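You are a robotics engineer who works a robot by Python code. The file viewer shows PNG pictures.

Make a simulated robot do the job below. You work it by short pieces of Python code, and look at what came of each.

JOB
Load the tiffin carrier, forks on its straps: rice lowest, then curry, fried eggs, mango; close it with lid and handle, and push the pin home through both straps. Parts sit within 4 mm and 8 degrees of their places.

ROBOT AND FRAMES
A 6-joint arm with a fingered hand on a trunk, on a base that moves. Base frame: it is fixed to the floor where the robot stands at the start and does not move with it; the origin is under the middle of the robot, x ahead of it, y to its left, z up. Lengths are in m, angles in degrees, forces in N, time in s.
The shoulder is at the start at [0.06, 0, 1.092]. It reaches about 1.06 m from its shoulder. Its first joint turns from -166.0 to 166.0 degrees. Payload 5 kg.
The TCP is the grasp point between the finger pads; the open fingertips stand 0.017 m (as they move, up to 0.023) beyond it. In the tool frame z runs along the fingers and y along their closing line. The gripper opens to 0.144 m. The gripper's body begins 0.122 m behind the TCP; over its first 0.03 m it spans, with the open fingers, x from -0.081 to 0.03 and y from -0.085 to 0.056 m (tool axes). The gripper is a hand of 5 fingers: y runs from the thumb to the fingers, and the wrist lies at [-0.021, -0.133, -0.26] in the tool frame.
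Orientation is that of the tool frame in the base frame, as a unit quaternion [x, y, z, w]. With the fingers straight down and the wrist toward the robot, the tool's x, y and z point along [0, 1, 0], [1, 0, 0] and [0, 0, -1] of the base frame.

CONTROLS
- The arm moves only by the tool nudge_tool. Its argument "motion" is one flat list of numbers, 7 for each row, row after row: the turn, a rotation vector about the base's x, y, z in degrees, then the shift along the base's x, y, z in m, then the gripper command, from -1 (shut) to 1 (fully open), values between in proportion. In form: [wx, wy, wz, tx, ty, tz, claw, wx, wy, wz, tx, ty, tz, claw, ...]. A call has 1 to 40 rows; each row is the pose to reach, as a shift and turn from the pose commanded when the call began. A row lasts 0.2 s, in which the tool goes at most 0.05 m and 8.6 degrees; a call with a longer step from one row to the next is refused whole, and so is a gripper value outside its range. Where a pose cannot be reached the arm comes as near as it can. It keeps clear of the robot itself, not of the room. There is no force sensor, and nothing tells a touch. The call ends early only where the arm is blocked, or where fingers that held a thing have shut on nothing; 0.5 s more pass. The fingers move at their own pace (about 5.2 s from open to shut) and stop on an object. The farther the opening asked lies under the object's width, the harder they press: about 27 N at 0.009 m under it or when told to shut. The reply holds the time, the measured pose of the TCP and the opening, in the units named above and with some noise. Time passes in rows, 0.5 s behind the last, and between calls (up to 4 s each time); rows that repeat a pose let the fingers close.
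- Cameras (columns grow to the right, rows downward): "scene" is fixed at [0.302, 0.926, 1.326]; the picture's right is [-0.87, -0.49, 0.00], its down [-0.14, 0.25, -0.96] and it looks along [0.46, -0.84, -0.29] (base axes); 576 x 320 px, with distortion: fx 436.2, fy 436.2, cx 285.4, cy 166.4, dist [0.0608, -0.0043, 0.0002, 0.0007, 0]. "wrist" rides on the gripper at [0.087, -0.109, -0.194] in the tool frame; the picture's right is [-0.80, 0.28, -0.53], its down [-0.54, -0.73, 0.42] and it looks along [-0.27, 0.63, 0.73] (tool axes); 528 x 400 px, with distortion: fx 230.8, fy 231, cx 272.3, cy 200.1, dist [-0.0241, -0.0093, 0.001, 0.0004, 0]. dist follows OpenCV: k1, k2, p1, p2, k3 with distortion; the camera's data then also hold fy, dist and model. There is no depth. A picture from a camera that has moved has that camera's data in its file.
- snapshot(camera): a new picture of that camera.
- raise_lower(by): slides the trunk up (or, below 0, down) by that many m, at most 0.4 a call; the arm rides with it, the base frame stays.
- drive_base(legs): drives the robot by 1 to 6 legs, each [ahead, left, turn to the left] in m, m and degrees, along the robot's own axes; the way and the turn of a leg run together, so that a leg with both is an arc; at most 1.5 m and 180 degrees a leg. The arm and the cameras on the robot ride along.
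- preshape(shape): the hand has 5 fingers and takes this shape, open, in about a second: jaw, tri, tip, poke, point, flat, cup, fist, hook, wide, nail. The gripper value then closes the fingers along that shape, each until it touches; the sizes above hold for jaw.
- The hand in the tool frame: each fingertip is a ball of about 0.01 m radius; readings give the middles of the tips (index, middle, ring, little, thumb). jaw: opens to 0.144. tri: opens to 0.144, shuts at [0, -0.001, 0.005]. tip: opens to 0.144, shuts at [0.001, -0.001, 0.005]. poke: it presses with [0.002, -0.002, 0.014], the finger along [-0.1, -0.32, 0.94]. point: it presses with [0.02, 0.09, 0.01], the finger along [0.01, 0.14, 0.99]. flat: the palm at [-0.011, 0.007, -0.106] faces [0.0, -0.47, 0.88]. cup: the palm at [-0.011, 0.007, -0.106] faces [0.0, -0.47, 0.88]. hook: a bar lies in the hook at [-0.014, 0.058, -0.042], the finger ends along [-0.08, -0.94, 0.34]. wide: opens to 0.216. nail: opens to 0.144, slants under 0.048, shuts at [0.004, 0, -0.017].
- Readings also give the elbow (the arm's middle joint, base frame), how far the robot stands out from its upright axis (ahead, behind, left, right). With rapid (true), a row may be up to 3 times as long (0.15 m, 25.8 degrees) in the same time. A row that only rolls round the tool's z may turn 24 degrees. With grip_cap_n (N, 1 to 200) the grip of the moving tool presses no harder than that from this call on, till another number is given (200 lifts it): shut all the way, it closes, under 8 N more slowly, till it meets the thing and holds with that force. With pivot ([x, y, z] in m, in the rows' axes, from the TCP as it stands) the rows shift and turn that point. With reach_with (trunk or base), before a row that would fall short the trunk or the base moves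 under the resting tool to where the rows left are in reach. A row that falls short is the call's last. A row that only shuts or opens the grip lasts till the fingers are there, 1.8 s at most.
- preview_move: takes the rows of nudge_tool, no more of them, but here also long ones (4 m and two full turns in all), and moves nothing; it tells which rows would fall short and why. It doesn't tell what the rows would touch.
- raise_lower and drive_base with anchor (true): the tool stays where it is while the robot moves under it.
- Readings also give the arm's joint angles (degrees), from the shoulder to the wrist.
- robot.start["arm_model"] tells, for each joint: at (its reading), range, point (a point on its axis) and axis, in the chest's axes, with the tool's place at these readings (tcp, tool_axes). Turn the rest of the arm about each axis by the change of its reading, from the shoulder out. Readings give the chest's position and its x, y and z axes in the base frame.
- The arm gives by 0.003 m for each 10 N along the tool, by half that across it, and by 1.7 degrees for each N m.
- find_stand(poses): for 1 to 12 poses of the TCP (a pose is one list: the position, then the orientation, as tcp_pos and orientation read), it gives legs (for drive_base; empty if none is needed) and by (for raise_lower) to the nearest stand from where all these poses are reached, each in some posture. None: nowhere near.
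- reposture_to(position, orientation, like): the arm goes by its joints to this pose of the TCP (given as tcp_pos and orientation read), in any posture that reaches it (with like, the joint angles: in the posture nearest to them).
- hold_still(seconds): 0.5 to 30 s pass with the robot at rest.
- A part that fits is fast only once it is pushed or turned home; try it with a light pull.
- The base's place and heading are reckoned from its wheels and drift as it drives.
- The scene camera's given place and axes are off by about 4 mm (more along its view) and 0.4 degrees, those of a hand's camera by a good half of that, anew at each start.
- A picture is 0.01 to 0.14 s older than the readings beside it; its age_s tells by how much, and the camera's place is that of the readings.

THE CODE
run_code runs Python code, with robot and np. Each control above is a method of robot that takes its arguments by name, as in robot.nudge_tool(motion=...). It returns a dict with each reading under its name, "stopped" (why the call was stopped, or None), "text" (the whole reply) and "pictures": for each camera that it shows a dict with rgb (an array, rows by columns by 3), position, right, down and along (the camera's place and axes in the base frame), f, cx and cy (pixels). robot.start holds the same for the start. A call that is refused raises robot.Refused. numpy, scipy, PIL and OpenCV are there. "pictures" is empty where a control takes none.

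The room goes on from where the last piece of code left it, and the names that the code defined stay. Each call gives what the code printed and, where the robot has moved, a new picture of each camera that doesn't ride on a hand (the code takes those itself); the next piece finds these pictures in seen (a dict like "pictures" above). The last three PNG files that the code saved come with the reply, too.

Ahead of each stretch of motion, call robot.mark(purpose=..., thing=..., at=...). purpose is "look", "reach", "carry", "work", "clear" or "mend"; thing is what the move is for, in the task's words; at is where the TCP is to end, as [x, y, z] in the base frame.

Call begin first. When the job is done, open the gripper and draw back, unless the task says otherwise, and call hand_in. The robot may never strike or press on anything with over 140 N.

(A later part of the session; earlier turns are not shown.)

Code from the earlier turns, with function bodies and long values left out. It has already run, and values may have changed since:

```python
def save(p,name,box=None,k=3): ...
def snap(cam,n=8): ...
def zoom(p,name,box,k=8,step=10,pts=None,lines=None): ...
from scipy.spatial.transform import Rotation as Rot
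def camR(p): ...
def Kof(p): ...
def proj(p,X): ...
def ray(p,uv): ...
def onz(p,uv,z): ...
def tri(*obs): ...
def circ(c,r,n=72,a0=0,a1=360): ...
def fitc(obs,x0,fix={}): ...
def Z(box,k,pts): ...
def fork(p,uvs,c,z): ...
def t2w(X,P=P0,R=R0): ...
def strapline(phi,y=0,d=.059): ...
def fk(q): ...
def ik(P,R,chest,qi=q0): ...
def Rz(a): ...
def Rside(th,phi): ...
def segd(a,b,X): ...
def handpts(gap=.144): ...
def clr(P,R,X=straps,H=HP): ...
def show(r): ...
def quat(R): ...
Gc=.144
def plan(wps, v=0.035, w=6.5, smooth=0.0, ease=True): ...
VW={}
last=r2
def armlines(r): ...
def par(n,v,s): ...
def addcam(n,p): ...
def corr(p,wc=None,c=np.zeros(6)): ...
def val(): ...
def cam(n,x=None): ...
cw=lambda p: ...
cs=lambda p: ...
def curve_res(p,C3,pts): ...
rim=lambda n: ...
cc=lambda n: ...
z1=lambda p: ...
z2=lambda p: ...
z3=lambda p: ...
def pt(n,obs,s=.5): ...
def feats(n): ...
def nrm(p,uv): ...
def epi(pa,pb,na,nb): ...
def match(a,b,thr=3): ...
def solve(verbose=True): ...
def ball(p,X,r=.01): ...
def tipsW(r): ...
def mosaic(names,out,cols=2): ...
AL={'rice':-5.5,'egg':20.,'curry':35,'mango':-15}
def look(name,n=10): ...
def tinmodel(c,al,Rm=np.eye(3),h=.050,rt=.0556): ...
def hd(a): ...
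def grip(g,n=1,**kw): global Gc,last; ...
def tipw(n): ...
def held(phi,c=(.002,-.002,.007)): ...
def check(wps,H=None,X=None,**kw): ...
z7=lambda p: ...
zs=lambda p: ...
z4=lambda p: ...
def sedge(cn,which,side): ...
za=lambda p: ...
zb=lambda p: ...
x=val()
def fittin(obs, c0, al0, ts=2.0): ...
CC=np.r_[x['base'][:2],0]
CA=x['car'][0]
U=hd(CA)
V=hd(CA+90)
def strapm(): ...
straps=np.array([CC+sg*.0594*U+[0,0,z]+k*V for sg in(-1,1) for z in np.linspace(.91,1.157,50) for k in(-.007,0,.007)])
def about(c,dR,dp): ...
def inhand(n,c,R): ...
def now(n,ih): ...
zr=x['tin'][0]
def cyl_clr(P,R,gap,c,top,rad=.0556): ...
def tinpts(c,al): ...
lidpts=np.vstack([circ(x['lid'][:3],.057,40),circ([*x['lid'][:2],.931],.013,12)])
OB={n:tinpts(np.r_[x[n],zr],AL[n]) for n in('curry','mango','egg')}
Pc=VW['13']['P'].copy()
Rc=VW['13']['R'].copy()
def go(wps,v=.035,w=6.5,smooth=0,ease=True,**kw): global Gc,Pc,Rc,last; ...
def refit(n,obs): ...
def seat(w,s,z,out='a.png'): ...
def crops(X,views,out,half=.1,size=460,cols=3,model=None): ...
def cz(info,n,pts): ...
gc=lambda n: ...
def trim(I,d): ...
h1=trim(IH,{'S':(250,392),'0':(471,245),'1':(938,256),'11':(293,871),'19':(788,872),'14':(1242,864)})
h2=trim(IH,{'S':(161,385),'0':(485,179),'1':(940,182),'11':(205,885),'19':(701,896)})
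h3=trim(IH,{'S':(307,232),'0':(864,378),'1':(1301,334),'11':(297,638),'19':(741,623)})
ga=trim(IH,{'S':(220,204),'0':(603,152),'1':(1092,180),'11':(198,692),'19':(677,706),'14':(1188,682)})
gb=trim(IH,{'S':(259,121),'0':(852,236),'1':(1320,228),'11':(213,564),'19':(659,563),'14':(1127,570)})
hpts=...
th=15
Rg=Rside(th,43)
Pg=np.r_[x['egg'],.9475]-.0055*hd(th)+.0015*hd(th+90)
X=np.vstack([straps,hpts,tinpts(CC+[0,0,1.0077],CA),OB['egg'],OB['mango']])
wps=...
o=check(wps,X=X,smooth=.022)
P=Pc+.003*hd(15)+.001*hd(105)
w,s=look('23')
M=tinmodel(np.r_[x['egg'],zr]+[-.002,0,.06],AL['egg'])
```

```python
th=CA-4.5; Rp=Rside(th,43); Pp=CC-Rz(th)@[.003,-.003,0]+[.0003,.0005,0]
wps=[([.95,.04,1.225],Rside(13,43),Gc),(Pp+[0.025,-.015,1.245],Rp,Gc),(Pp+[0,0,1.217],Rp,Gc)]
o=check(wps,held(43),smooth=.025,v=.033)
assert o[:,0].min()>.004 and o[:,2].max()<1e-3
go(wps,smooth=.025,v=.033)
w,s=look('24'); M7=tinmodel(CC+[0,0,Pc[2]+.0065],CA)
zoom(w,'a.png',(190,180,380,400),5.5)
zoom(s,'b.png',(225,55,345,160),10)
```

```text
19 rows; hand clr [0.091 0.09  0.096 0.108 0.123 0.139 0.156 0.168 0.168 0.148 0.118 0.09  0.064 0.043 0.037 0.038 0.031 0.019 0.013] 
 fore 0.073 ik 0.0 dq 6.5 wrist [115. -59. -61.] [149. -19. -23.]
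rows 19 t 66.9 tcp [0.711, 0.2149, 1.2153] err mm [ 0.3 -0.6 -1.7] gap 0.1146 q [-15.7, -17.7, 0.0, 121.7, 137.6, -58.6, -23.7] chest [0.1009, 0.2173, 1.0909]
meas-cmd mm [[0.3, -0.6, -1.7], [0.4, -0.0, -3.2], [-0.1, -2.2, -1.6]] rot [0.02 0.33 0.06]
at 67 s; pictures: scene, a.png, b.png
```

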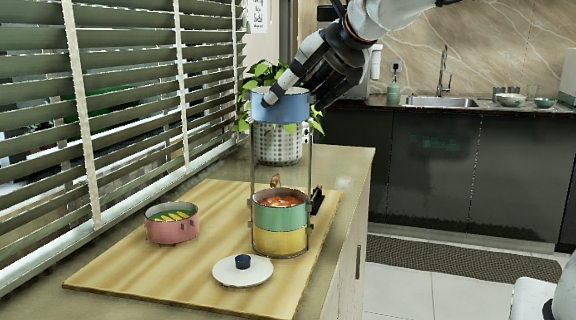

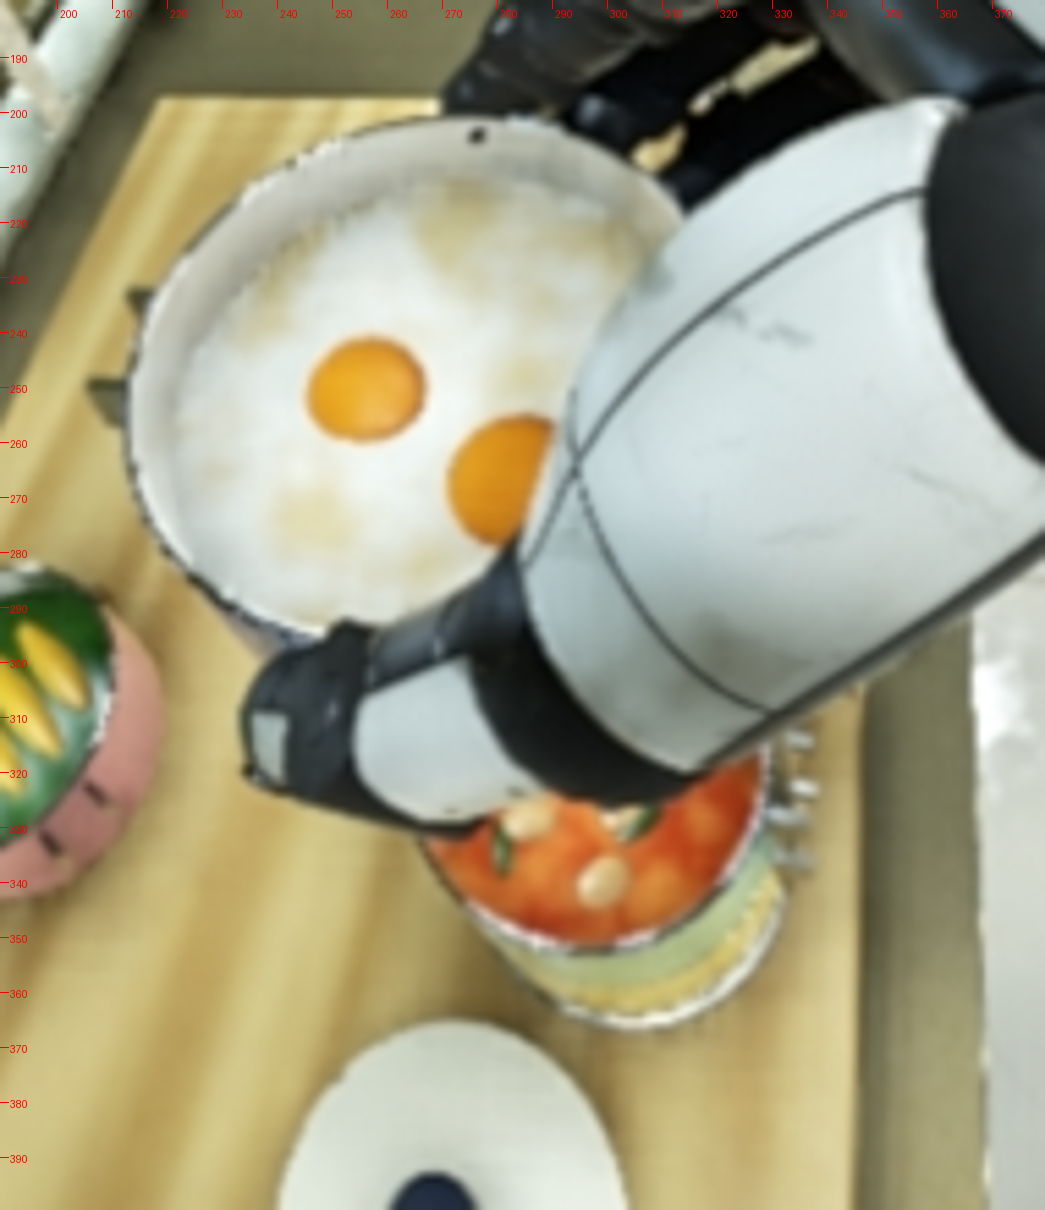

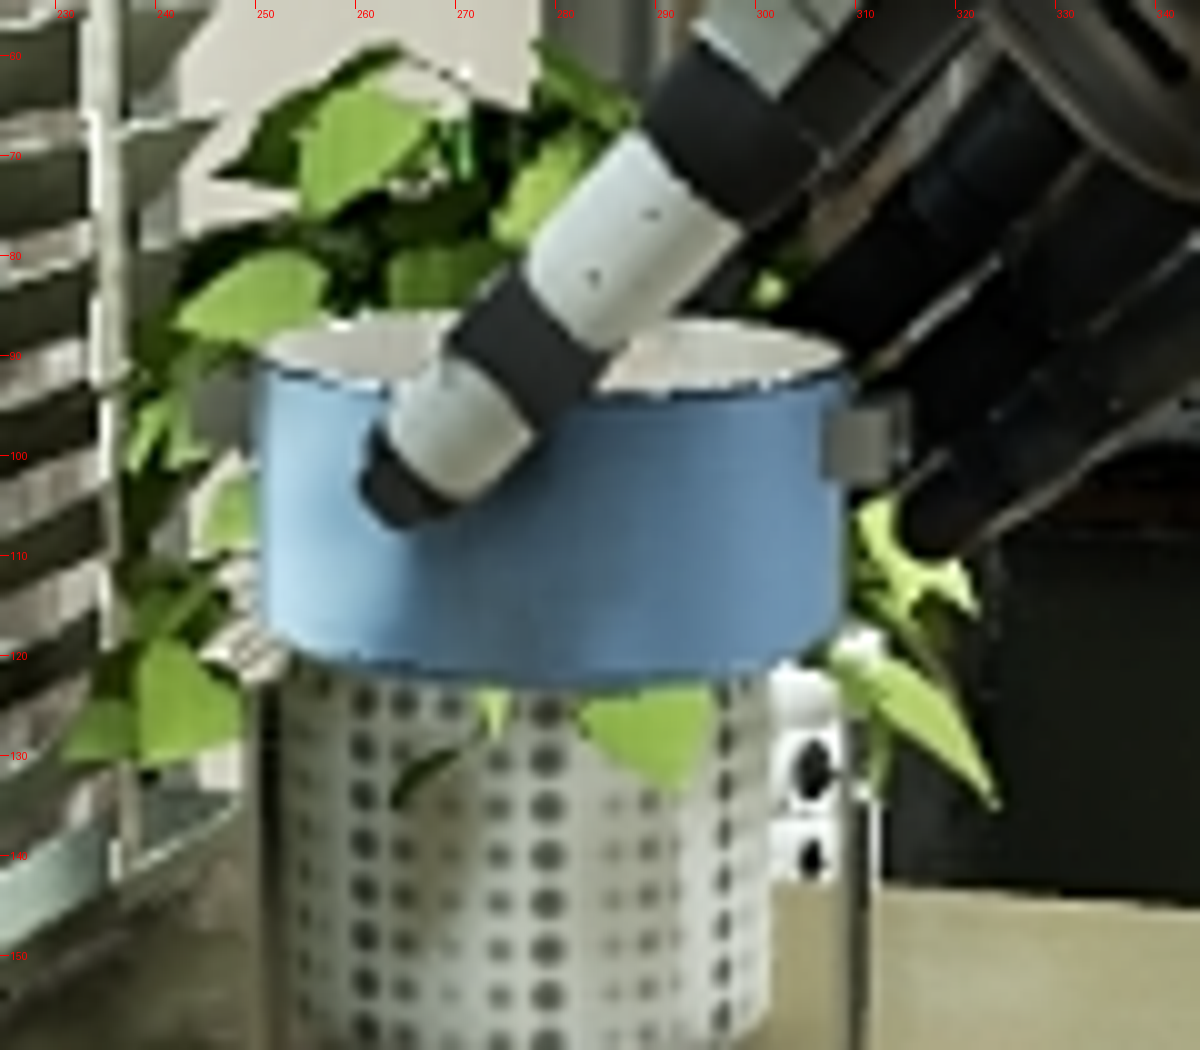

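```python
w=refit('24',[(cc('base')(x),z7([(570,1015),(640,1032),(720,1005),(770,945)])),(circ(CC+[0,0,1.0077],.0556,181),z7([(422,850),(465,910),(525,945),(590,956),(670,933),(735,870),(768,790)])),
(cc('lid')(x),z7([(278,1200),(310,1110),(380,1040),(455,1018),(530,1043),(595,1115),(628,1200)])),(rim('mango')(x),z7([(20,563),(85,585),(116,670),(85,770),(20,838)]))])
c7,R7=fittin([(w,'rim',z7([(124,420),(150,310),(220,213),(320,146),(420,117),(530,116),(620,147),(672,192),(142,510),(195,585),(280,635)])),
(s,'rim',zs([(254,355),(305,326),(420,313),(740,320),(815,335),(850,360),(780,389),(650,398),(330,381)])),(s,'L',zs([(255,420),(258,530),(262,600)])),(s,'R',zs([(849,520),(846,600)])),
(w,np.array([.066,.0108,-.007]),z7([(88,386)])[0]),(w,np.array([.066,-.0108,-.007]),z7([(127,294)])[0]),(s,np.array([-.066,.0108,-.013]),zs([(890,448)])[0]),(s,np.array([-.066,-.0108,-.013]),zs([(910,428)])[0]),(s,np.array([.066,.0108,-.013]),zs([(195,415)])[0])],CC+[0,0,1.223],CA)
```

```text
refit mm [-0.1 -1.3 -0.4] deg [-0.03  0.01  0.04] rms0 1.71 rms 1.25
tin rim [0.7151 0.2111 1.2223] tilt [-1.   -1.06] yaw 15.65 sd [0.44 0.28 0.32 0.4  0.35 0.46] rms 0.77
 off u,v mm 0.8 -1.8
at 67 s; pictures: none, as the robot has not moved
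```

```python
ih=inhand('24',c7,R7)
P,R=about(c7,Rot.from_rotvec([.7,.6,-.7],degrees=True).as_matrix(),-.0008*U+.0014*V)
go([(P+[0,0,-.007],R,Gc),(P+[0,0,-.115]-.0008*U,R,Gc)],v=.013)
w,s=look('25'); c,Rt=now('25',ih); print(c,(c-CC)@U,(c-CC)@V)
zoom(w,'a.png',(160,130,380,340),5.5,lines=[proj(w,l) for l in strapm()]+[proj(w,[CC-.061*U+k*V+[0,0,z] for z in(1.156,1.2,1.21)]) for k in(-.0075,.0075)])
zoom(s,'b.png',(225,85,365,270),6.5,lines=[proj(s,l) for l in strapm()])
```

```text
rows 11 t 69.5 tcp [0.7096, 0.2154, 1.101] err mm [ 0.8 -1.2 -1.1] gap 0.1145 q [-15.9, -11.5, 0.0, 132.5, 122.0, -50.7, -4.9] chest [0.101, 0.2174, 1.0909]
meas-cmd mm [[0.8, -1.2, -1.1], [0.7, -0.8, -2.3], [0.8, -2.6, -1.2]] rot [ 0.05  0.34 -0.15]
[0.7136 0.2116 1.1077] -0.0005464349884880478 -0.0009273959063527156
at 70 s; pictures: scene, a.png, b.png
```

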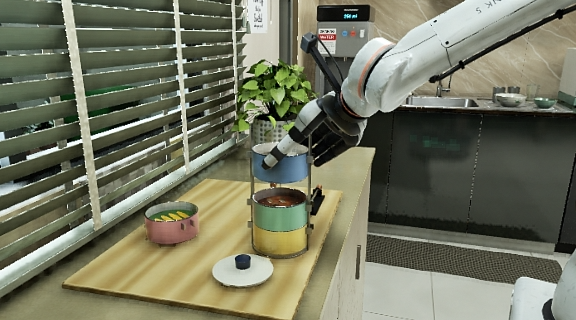

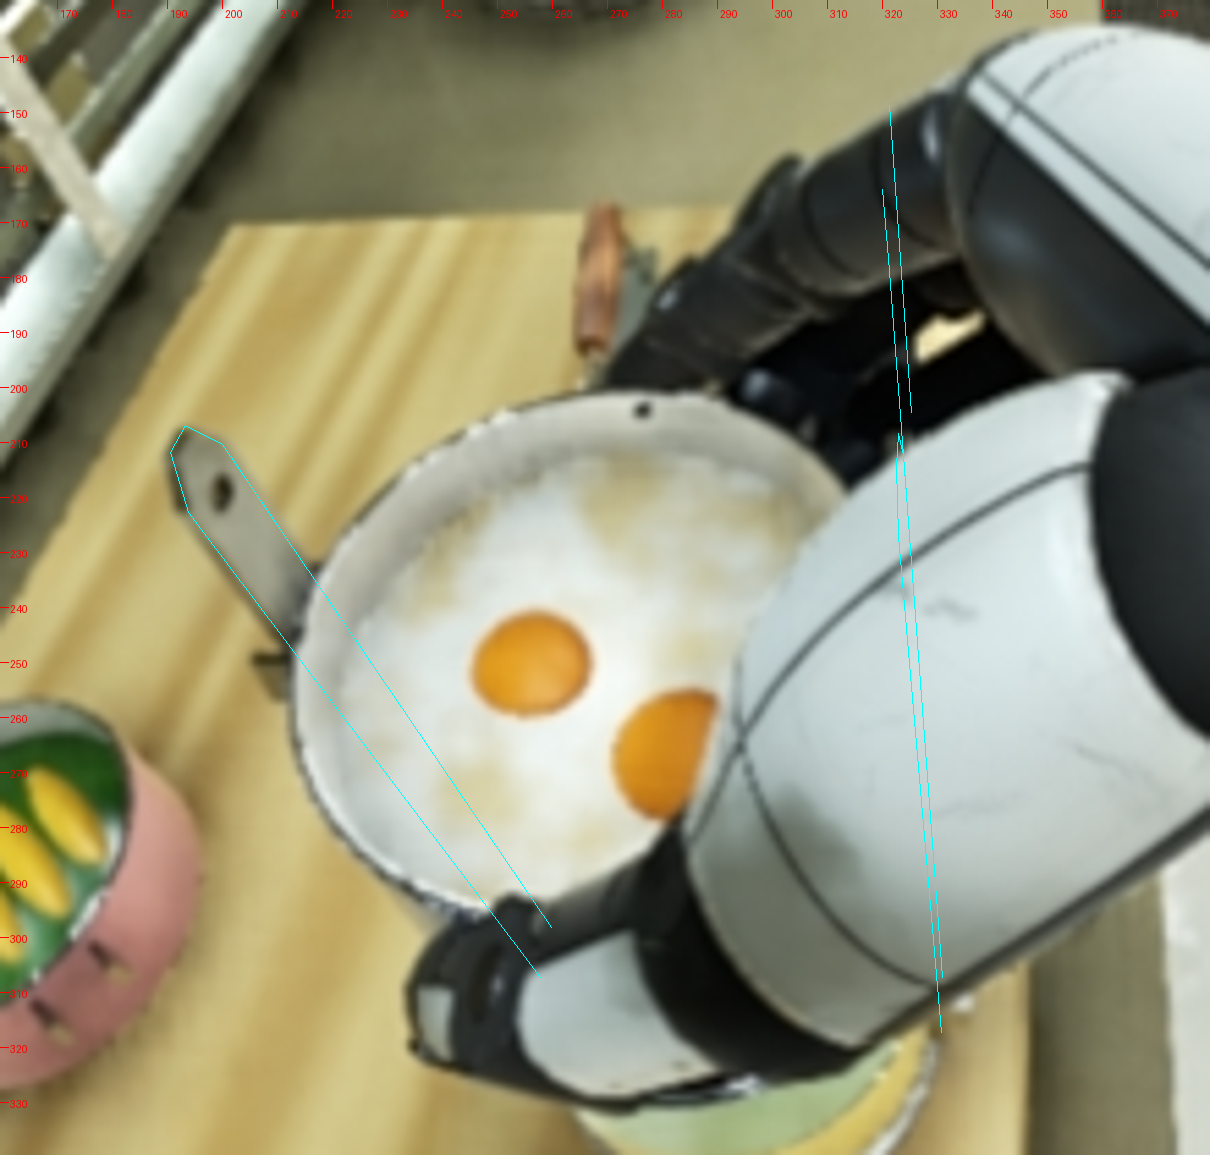

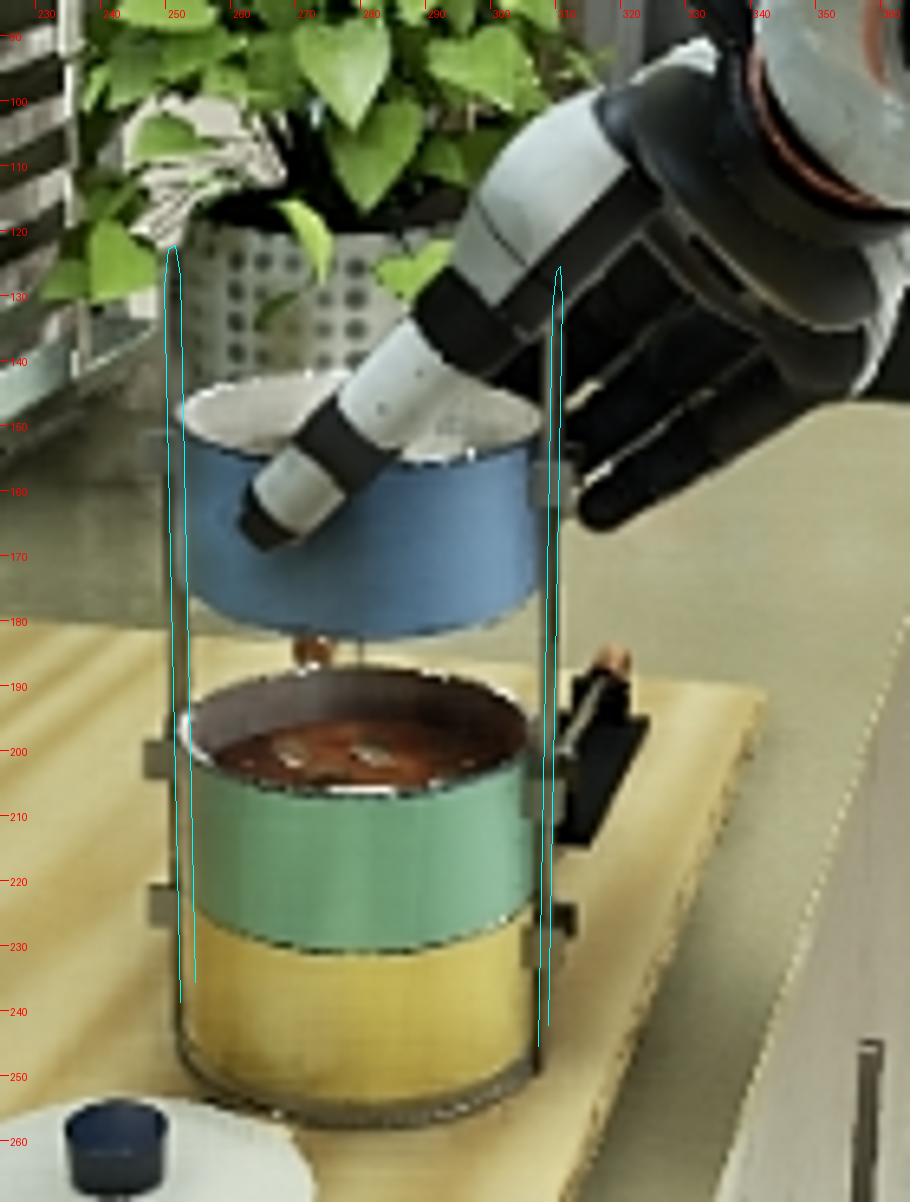

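```python
go([(Pc+[0,0,-.0503]+.0004*V+.0003*U,Rc,Gc)],v=.011)
w,s=look('26'); c,Rt=now('26',ih); print(c,(c-CC)@U,(c-CC)@V); seat(w,s,1.0577)
```

```text
rows 7 t 71.1 tcp [0.7093, 0.2157, 1.0518] err mm [ 0.3 -1.4 -0. ] gap 0.114 q [-16.0, -7.0, 0.0, 136.1, 112.5, -48.2, 5.9] chest [0.101, 0.2173, 1.091]
meas-cmd mm [[0.3, -1.4, -0.0], [-0.1, -0.3, -0.9], [0.1, -2.0, 0.2]] rot [-0.05  0.32  0.18]
[0.7134 0.2123 1.0583] -0.0005817873300461648 -0.00017828414030090974
at 71 s; pictures: scene, a.png
```

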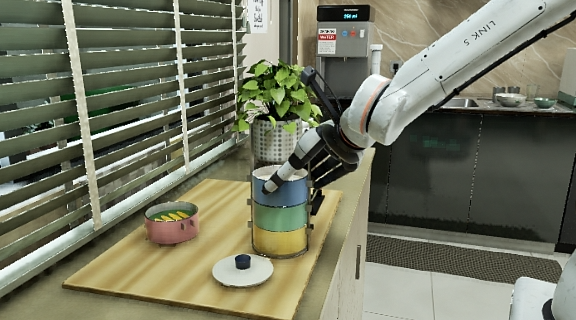

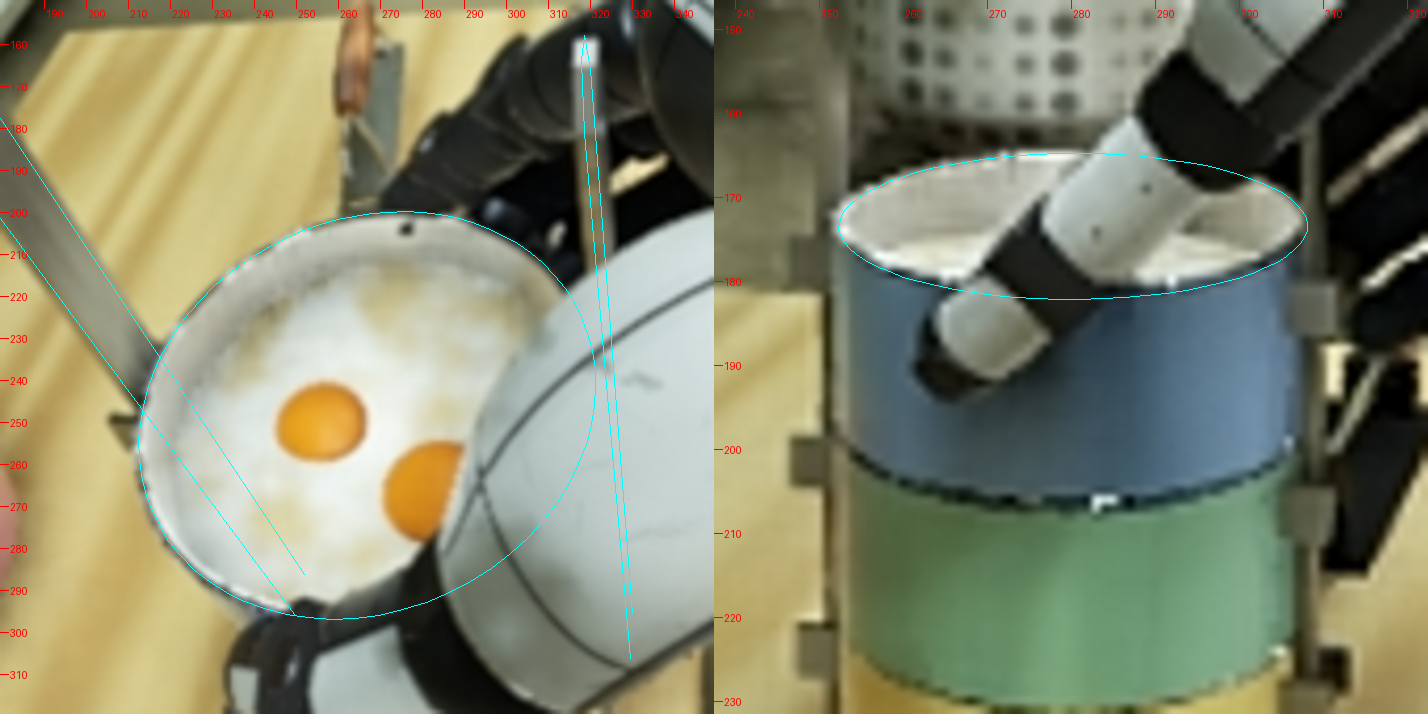

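```python
robot.mark(purpose='clear',thing='fried eggs tin',at=[.70,.215,1.22])
P=Pc+[0,0,-.001]
go([(P,Rc,Gc+.002),(P,Rc,.13)],ease=False)
w,s=look('27'); seat(w,s,1.0577)
th=-18; Rg=Rside(th,41); Pg=np.r_[x['mango'],.947]-.004*hd(th)+.0025*hd(th+90)
X=np.vstack([straps,hpts,lidpts,tinpts(CC+[0,0,1.0577],CA),OB['mango']])
wps=[(Pc+[-.005,-.002,.05],Rc,.132),(Pc+[-.006,-.003,.19],Rc,.132),([.915,.28,1.22],Rside(-14,41),.132),(Pg+[-.002,0,.12],Rg,.132),(Pg+[-.002,0,.06],Rg,.132)]
o=check(wps,X=X,smooth=.022)
```

```text
rows 6 t 73.4 tcp [0.708, 0.2165, 1.051] err mm [-1.  -0.6  0.2] gap 0.1338 q [-16.1, -6.9, 0.0, 136.1, 112.6, -48.4, 6.2] chest [0.1009, 0.2174, 1.0909]
meas-cmd mm [[-1.0, -0.6, 0.2], [-1.5, 0.1, -0.8], [-0.2, -1.8, 0.5]] rot [0.02 0.29 0.04]
20 rows; hand clr [0.004 0.009 0.03  0.038 0.047 0.058 0.063 0.065 0.063 0.05  0.038 0.044 0.052 0.044 0.041 0.047 0.053 0.047 0.031 0.023] 
 fore 0.164 ik 0.0 dq 10.5 wrist [114. -94. -23.] [149. -49.  18.]
at 73 s; pictures: scene, a.png
```

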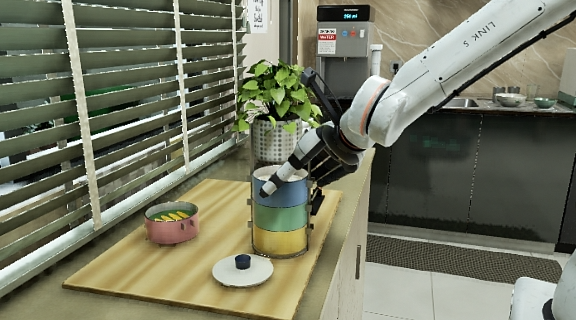

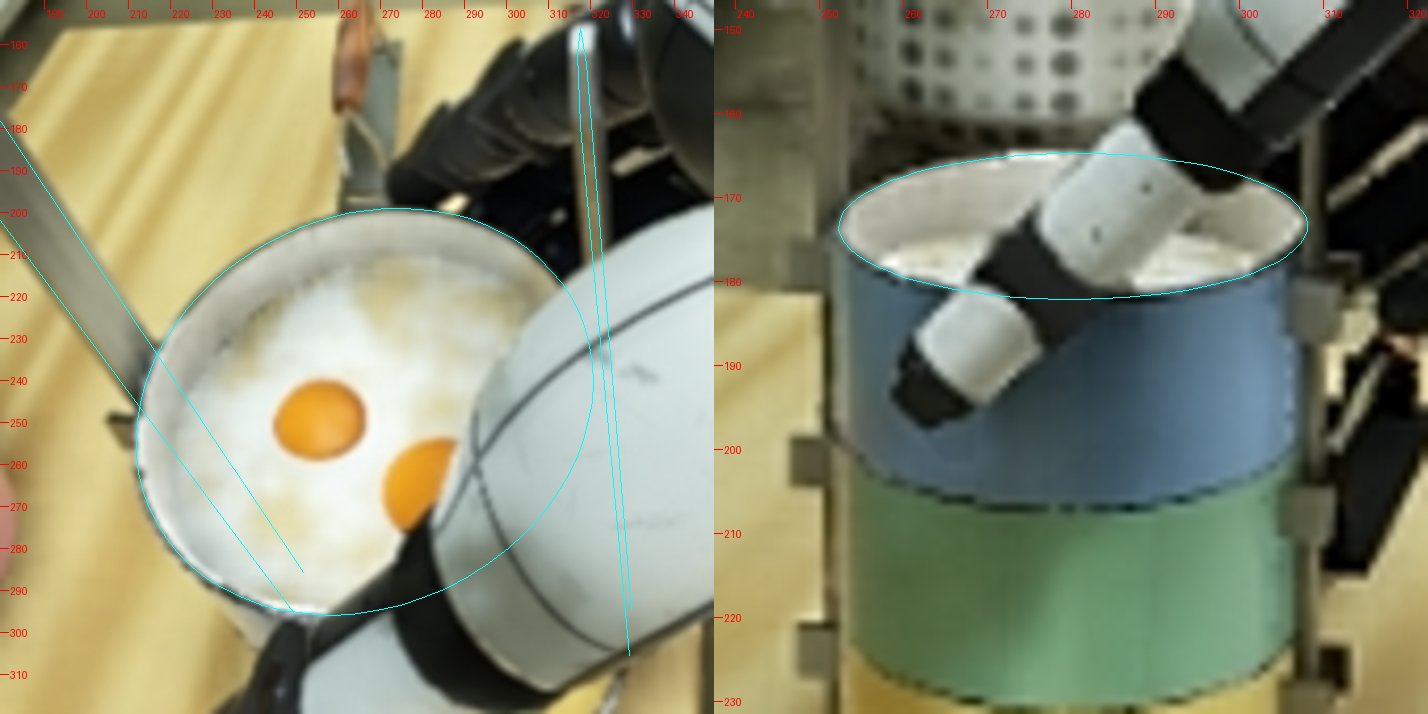

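```python
robot.mark(purpose='reach',thing='mango tin',at=Pg.tolist())
wps[-1]=(Pg+[-.0015,0,0],Rg,.132)
go(wps,smooth=.022)
w,s=look('28'); M=tinmodel(np.r_[x['mango'],zr],AL['mango']); print(tipw('28'), (np.r_[x['mango'],zr]-VW['28']['P'])@Rz(th))
zoom(w,'a.png',(170,150,470,400),4.5,lines=[proj(w,l) for l in M])
```

```text
rows 22 t 78.5 tcp [0.9409, 0.2843, 0.9483] err mm [-0.6 -2.1  1.3] gap 0.1338 q [-22.6, 51.0, 0.0, 70.1, 140.5, -83.9, 21.6] chest [0.1024, 0.2191, 1.0924]
meas-cmd mm [[-0.6, -2.1, 1.3], [-0.5, -0.7, -0.4], [-0.8, -2.4, 2.1]] rot [0.12 0.46 0.08]
[[0.9279 0.2096 0.9511]
 [0.9127 0.2142 0.9321]
 [0.893  0.2197 0.9188]
 [0.862  0.2315 0.919 ]
 [0.969  0.3577 0.9433]] [ 0.0055 -0.0009  0.0062]
at 79 s; pictures: scene, a.png
```

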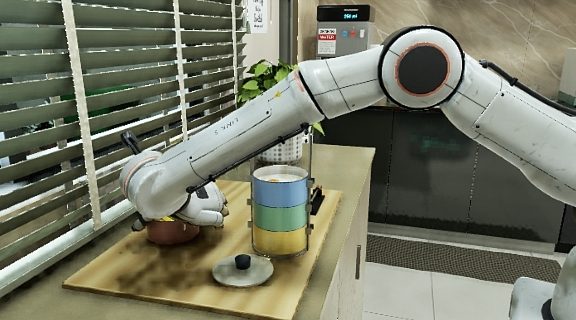

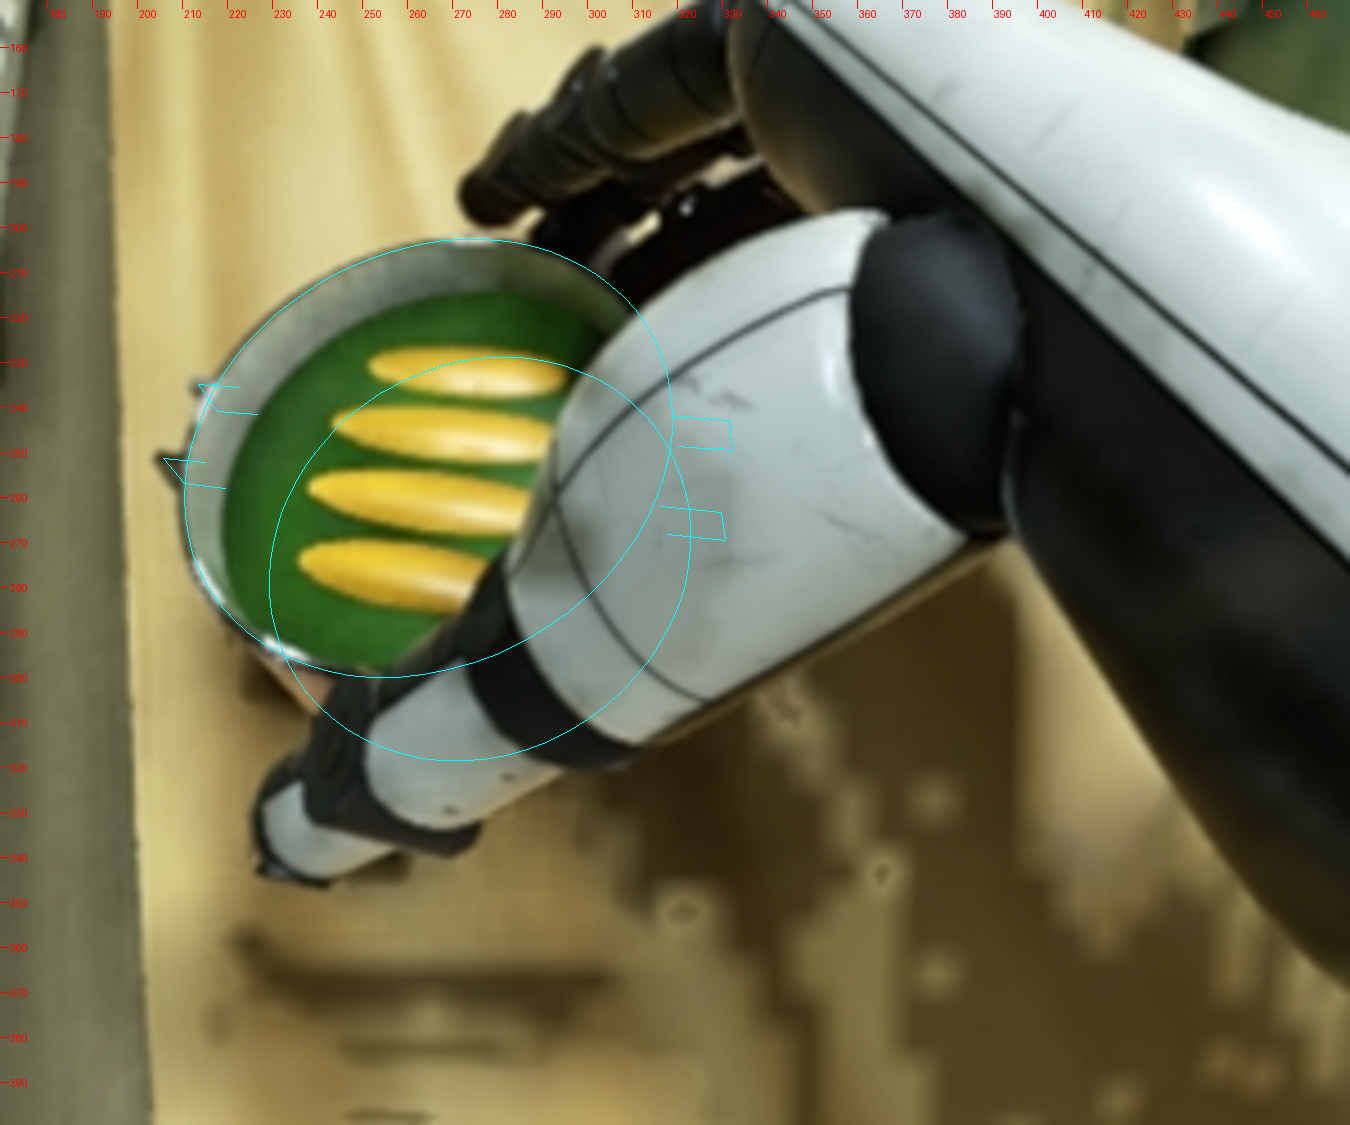

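```python
P=Pc+.002*hd(th)+.0015*hd(th+90)+[0,0,-.0007]
go([(P,Rc,.122),(P,Rc,.099)],ease=False); print(last['fingertips'])
assert .104<last['finger_gap']<.118
robot.mark(purpose='carry',thing='mango tin',at=[.71,.215,1.101])
th=CA-3; Rp=Rside(th,41); Pp=CC-Rz(th)@[.0035,-.003,0]+[.0003,.001,0]
wps=[(Pc+[0,0,.06],Rc,Gc),([.905,.275,1.225],Rside(-12,41),Gc),(Pp+[0.025,.008,1.245],Rp,Gc),(Pp+[0,0,1.218],Rp,Gc)]
o=check(wps,held(41),smooth=.025,v=.033)
assert o[:,0].min()>.004 and o[:,2].max()<1e-3
go(wps,smooth=.025,v=.033)
w,s=look('29')
zoom(w,'a.png',(190,180,380,400),5.5)
zoom(s,'b.png',(225,55,345,160),10)
```

```text
rows 6 t 80.6 tcp [0.9421, 0.2855, 0.9465] err mm [-1.8 -1.7  0.2] gap 0.1131 q [-22.6, 51.5, 0.0, 69.3, 140.6, -84.0, 21.3] chest [0.1024, 0.2191, 1.0924]
[[0.0096, 0.0651, 0.0066], [-0.016, 0.0657, 0.0054], [-0.0388, 0.0617, 0.0002], [-0.06, 0.0608, -0.0184], [0.0014, -0.0608, 0.0061]]
18 rows; hand clr [0.058 0.058 0.056 0.051 0.046 0.04  0.034 0.034 0.043 0.05  0.044 0.039 0.031 0.047 0.055 0.036 0.02  0.014] 
 fore 0.168 ik 0.0 dq 9.3 wrist [134. -91. -23.] [147. -55.  21.]
rows 18 t 85.4 tcp [0.7111, 0.215, 1.2164] err mm [ 0.9 -0.8 -1.6] gap 0.1131 q [-15.0, -19.1, 0.0, 123.8, 134.4, -54.8, -23.1] chest [0.1015, 0.2183, 1.0925]
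meas-cmd mm [[0.9, -0.8, -1.6], [1.4, -0.1, -2.2], [1.4, -1.4, 0.1]] rot [-0.25  0.19  0.09]
at 85 s; pictures: scene, a.png, b.png
```

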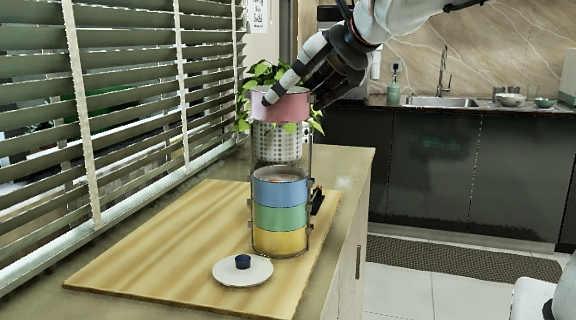

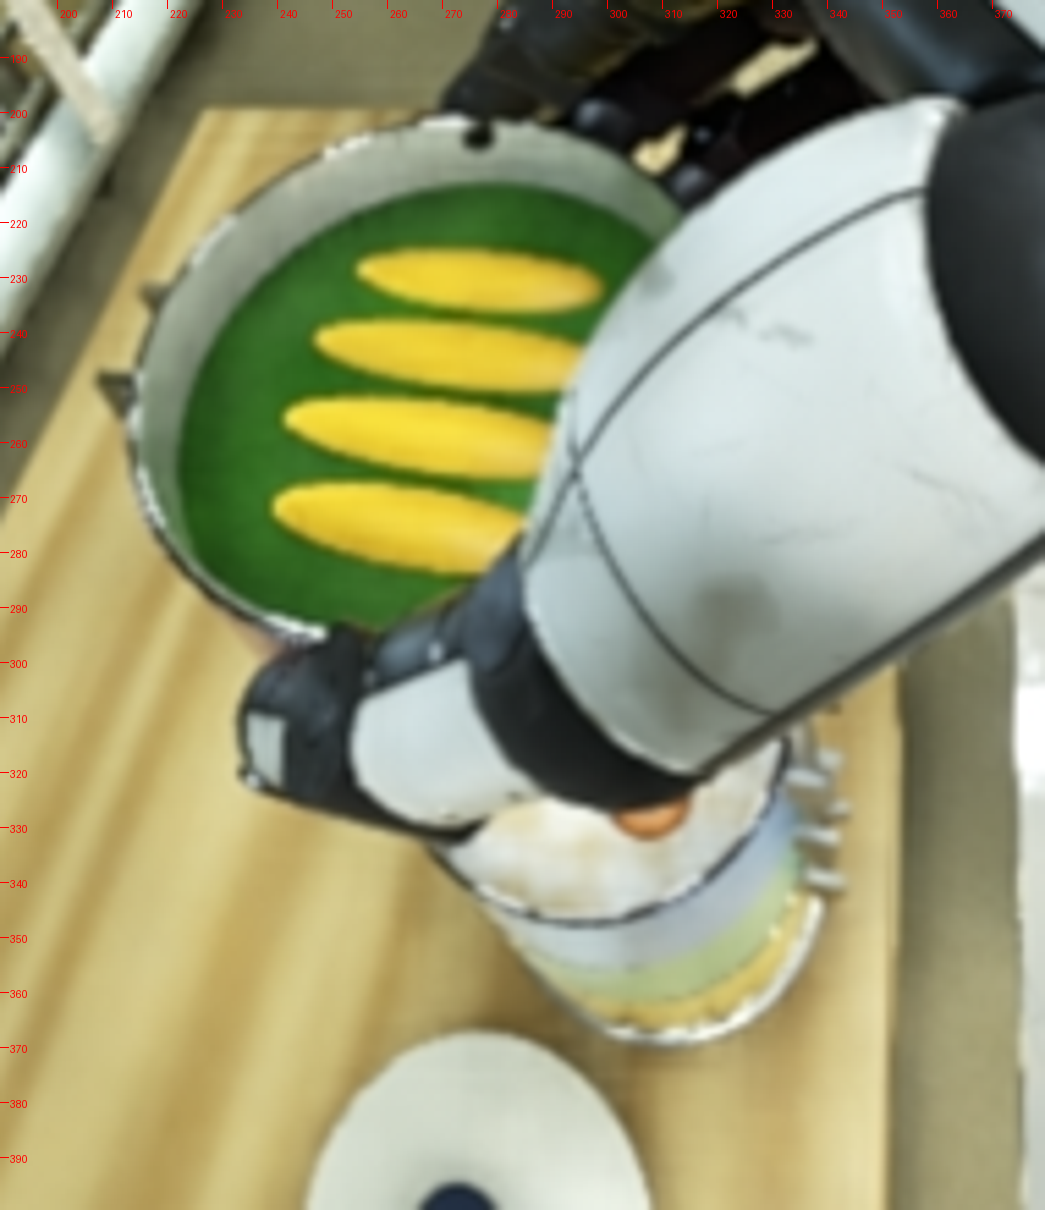

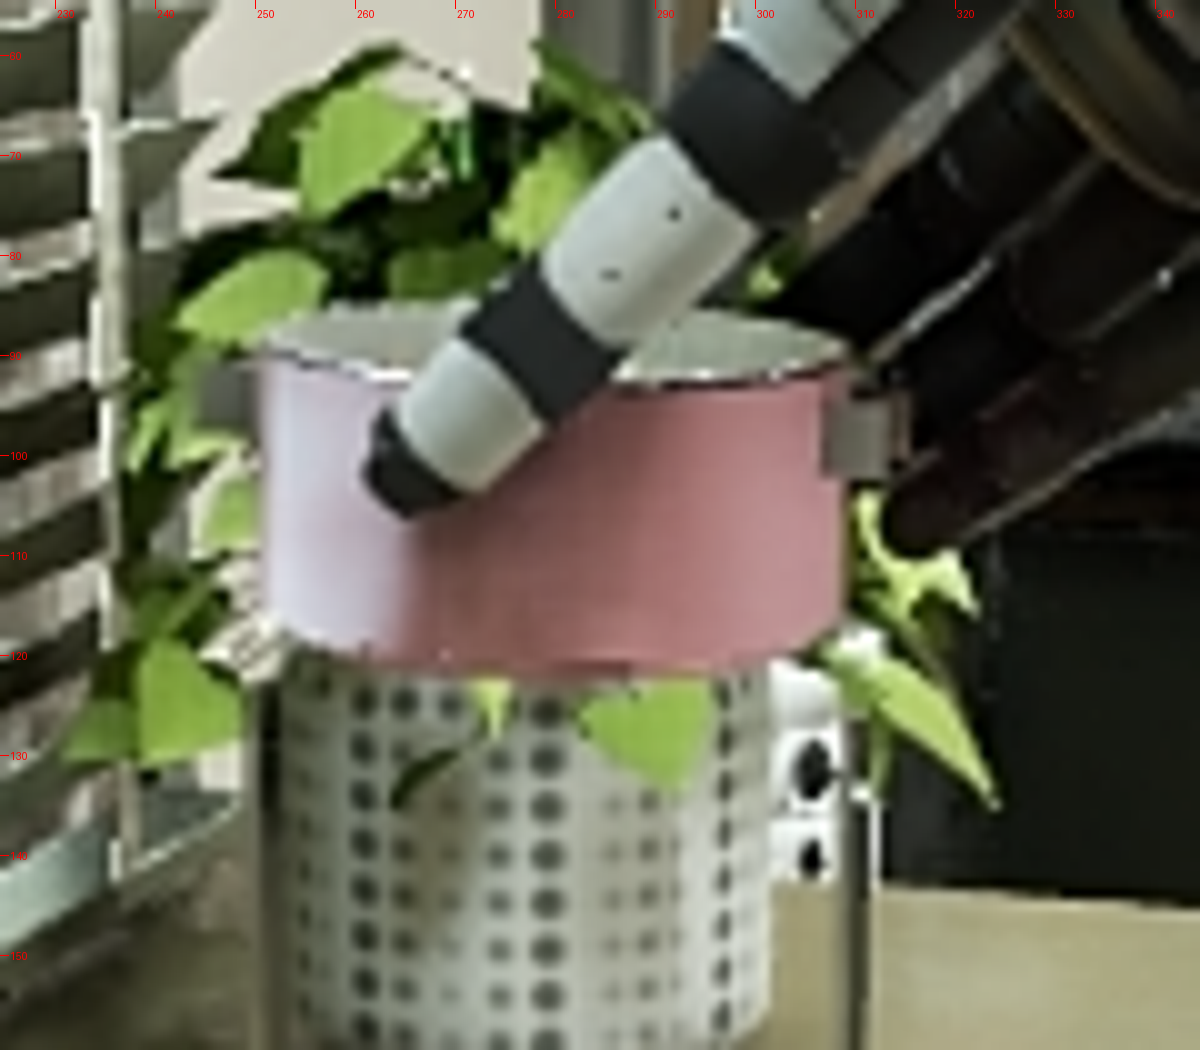

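```python
w=refit('29',[(cc('base')(x),z7([(605,1036),(675,1049),(755,1022),(808,958)])),(circ(CC+[0,0,1.0577],.0556,181),z7([(432,857),(480,897),(530,919),(585,927),(670,907),(745,845),(788,760)])),
(cc('lid')(x),z7([(307,1200),(340,1117),(405,1050),(480,1029),(555,1052),(618,1120),(650,1200)]))])
c7,R7=fittin([(w,'rim',z7([(128,420),(155,318),(228,218),(325,148),(425,118),(530,118),(620,147),(672,192),(143,510),(195,590),(280,638)])),
(s,'rim',zs([(257,345),(305,316),(420,303),(740,311),(815,328),(851,353),(780,380),(650,386),(330,371)])),(s,'L',zs([(259,440),(262,530),(266,590)])),(s,'R',zs([(850,520),(847,600)])),
(w,np.array([.066,.0108,-.007]),z7([(96,378)])[0]),(w,np.array([.066,-.0108,-.007]),z7([(138,287)])[0]),(s,np.array([-.066,.0108,-.013]),zs([(890,443)])[0]),(s,np.array([-.066,-.0108,-.013]),zs([(910,424)])[0]),(s,np.array([.066,.0108,-.013]),zs([(199,400)])[0])],CC+[0,0,1.224],CA)
ih=inhand('29',c7,R7)
dv=Rot.from_matrix(Rz(CA)@R7.T).as_rotvec(degrees=True)*.65; dp=(CC-c7)*[.85,.85,0]; print(dv,dp)
assert np.linalg.norm(dv)<2.5 and np.linalg.norm(dp)<.004
P,R=about(c7,Rot.from_rotvec(dv,degrees=True).as_matrix(),dp)
go([(P+[0,0,-.007],R,Gc),(P+[0,0,1.1068-c7[2]]-.0003*U+.0004*V,R,Gc)],v=.012)
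w,s=look('30'); c,Rt=now('30',ih); print(c,(c-CC)@U,(c-CC)@V); seat(w,s,1.1077)
```

```text
refit mm [ 0.5 -1.9  0.1] deg [-0.04 -0.07  0.02] rms0 2.51 rms 1.19
tin rim [0.7152 0.2112 1.2243] tilt [-1.15 -1.68] yaw 14.24 sd [0.45 0.31 0.33 0.41 0.38 0.59] rms 0.85
 off u,v mm 0.9 -1.7
[0.7446 1.097  0.3448] [-0.0011  0.0012 -0.    ]
rows 12 t 88.1 tcp [0.7095, 0.2161, 1.1012] err mm [ 1.  -1.3  0.6] gap 0.1131 q [-14.8, -13.0, 0.0, 134.8, 116.8, -46.6, -3.8] chest [0.1015, 0.2183, 1.0926]
meas-cmd mm [[1.0, -1.3, 0.6], [-0.1, -1.5, 0.4], [0.9, -1.8, 2.7]] rot [-0.4   0.05 -0.11]
[0.7132 0.2122 1.1084] -0.000728849124100878 -0.0002532902184934518
at 88 s; pictures: scene, a.png
```

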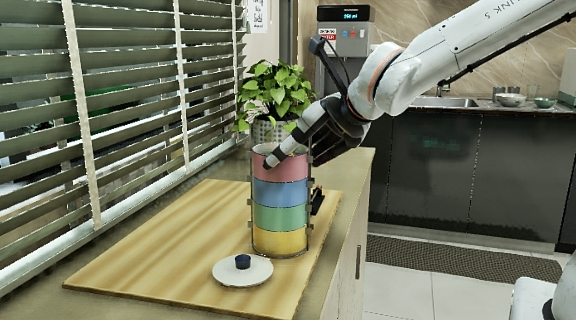

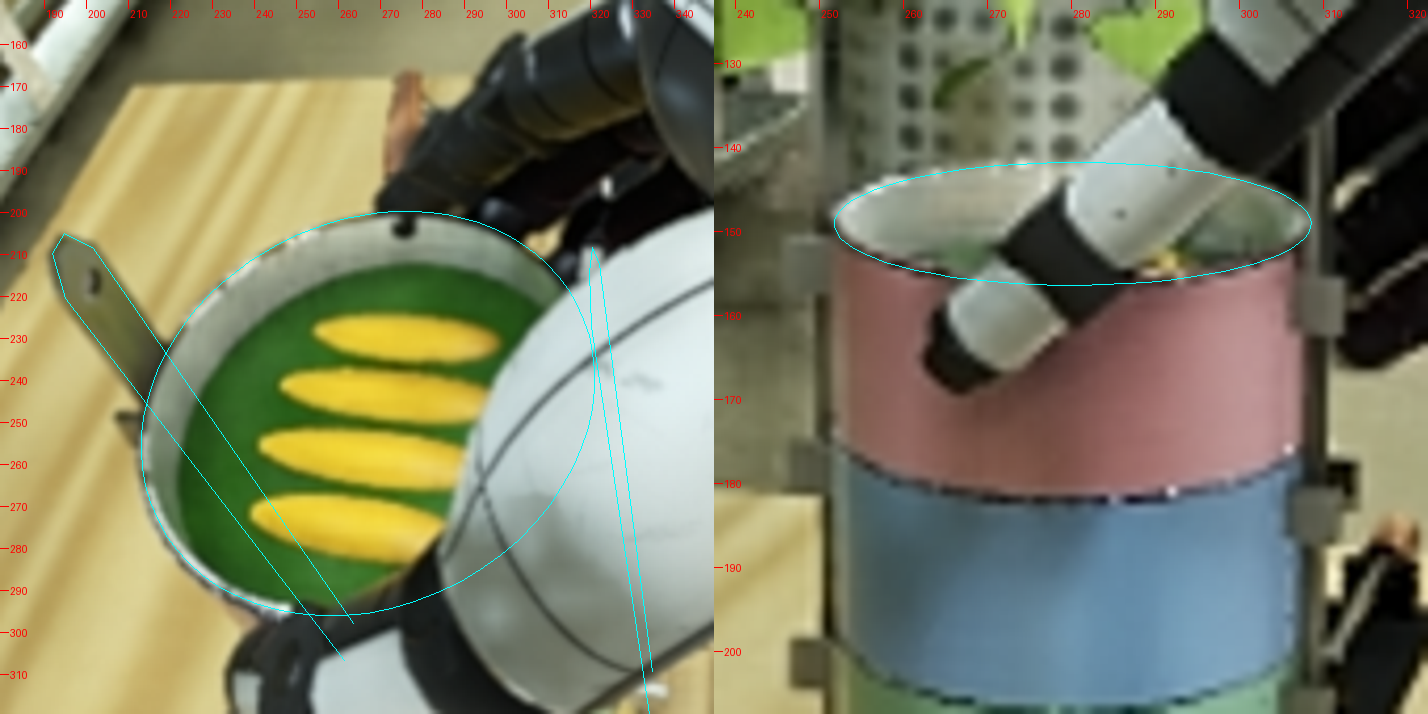

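```python
robot.mark(purpose='clear',thing='mango tin',at=[.705,.215,1.22])
grip(.128)
w,s=look('31'); seat(w,s,1.1077)
LC=np.r_[x['lid'][:2],0]
def lidm(c,Rm=np.eye(3)): # c: centre of the disc's top
    return [a@Rm.T+c for a in(circ([0,0,0],.0565),circ([0,0,.023],.0135),circ([0,0,.002],.0125))]
IL=crops(LC+[0,0,.915],['S','0','1','10','9','25'],'b.png',.065,model=lidm(LC+[0,0,.9076]))
stack=np.vstack([tinpts(CC+[0,0,z],CA)[::2] for z in(.9577,1.0077,1.0577,1.1077)]+[tinpts(CC+[0,0,z],CA)[-24:] for z in(.9577,1.0077,1.0577,1.1077)])
X=np.vstack([straps,stack])
th=-28; Rg=Rside(th,90); Pg=LC+[0,0,.928]-Rg@[-.002,0,0]
wps=[(Pc+[-.004,-.002,.05],Rc,.128),(Pc+[-.004,0,.135],Rside(8,45),.115),([.72,.355,1.21],Rside(th,88),.065),(Pg+[0,.003,.06],Rg,.05)]
o=check(wps,X=X,smooth=.02)
print(clr(Pg,Rg,X,handpts(.05)))
```

```text
t 89.5 None gap 0.1286 tips [[0.0077, 0.0735, 0.0058], [-0.0155, 0.074, 0.0058], [-0.0395, 0.074, -0.0005], [-0.0601, 0.0726, -0.0222], [0.0003, -0.0745, 0.0043]] err [-0.3 -1.  -0.3]
meas-cmd mm [[-0.3, -1.0, -0.3], [-0.0, 0.0, -1.0], [1.2, -1.2, 1.4]] rot [-0.16  0.22 -0.19]
22 rows; hand clr [0.003 0.006 0.025 0.043 0.051 0.049 0.04  0.038 0.041 0.051 0.066 0.077 0.085 0.091 0.076 0.051 0.035 0.031 0.024 0.022 0.021 0.02 ] 
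 fore 0.164 ik 0.1846 dq 9.4 wrist [ 118. -103.  -23.] [164. -47.  -0.]
0.017415976075724055
at 90 s; pictures: scene, a.png, b.png
```

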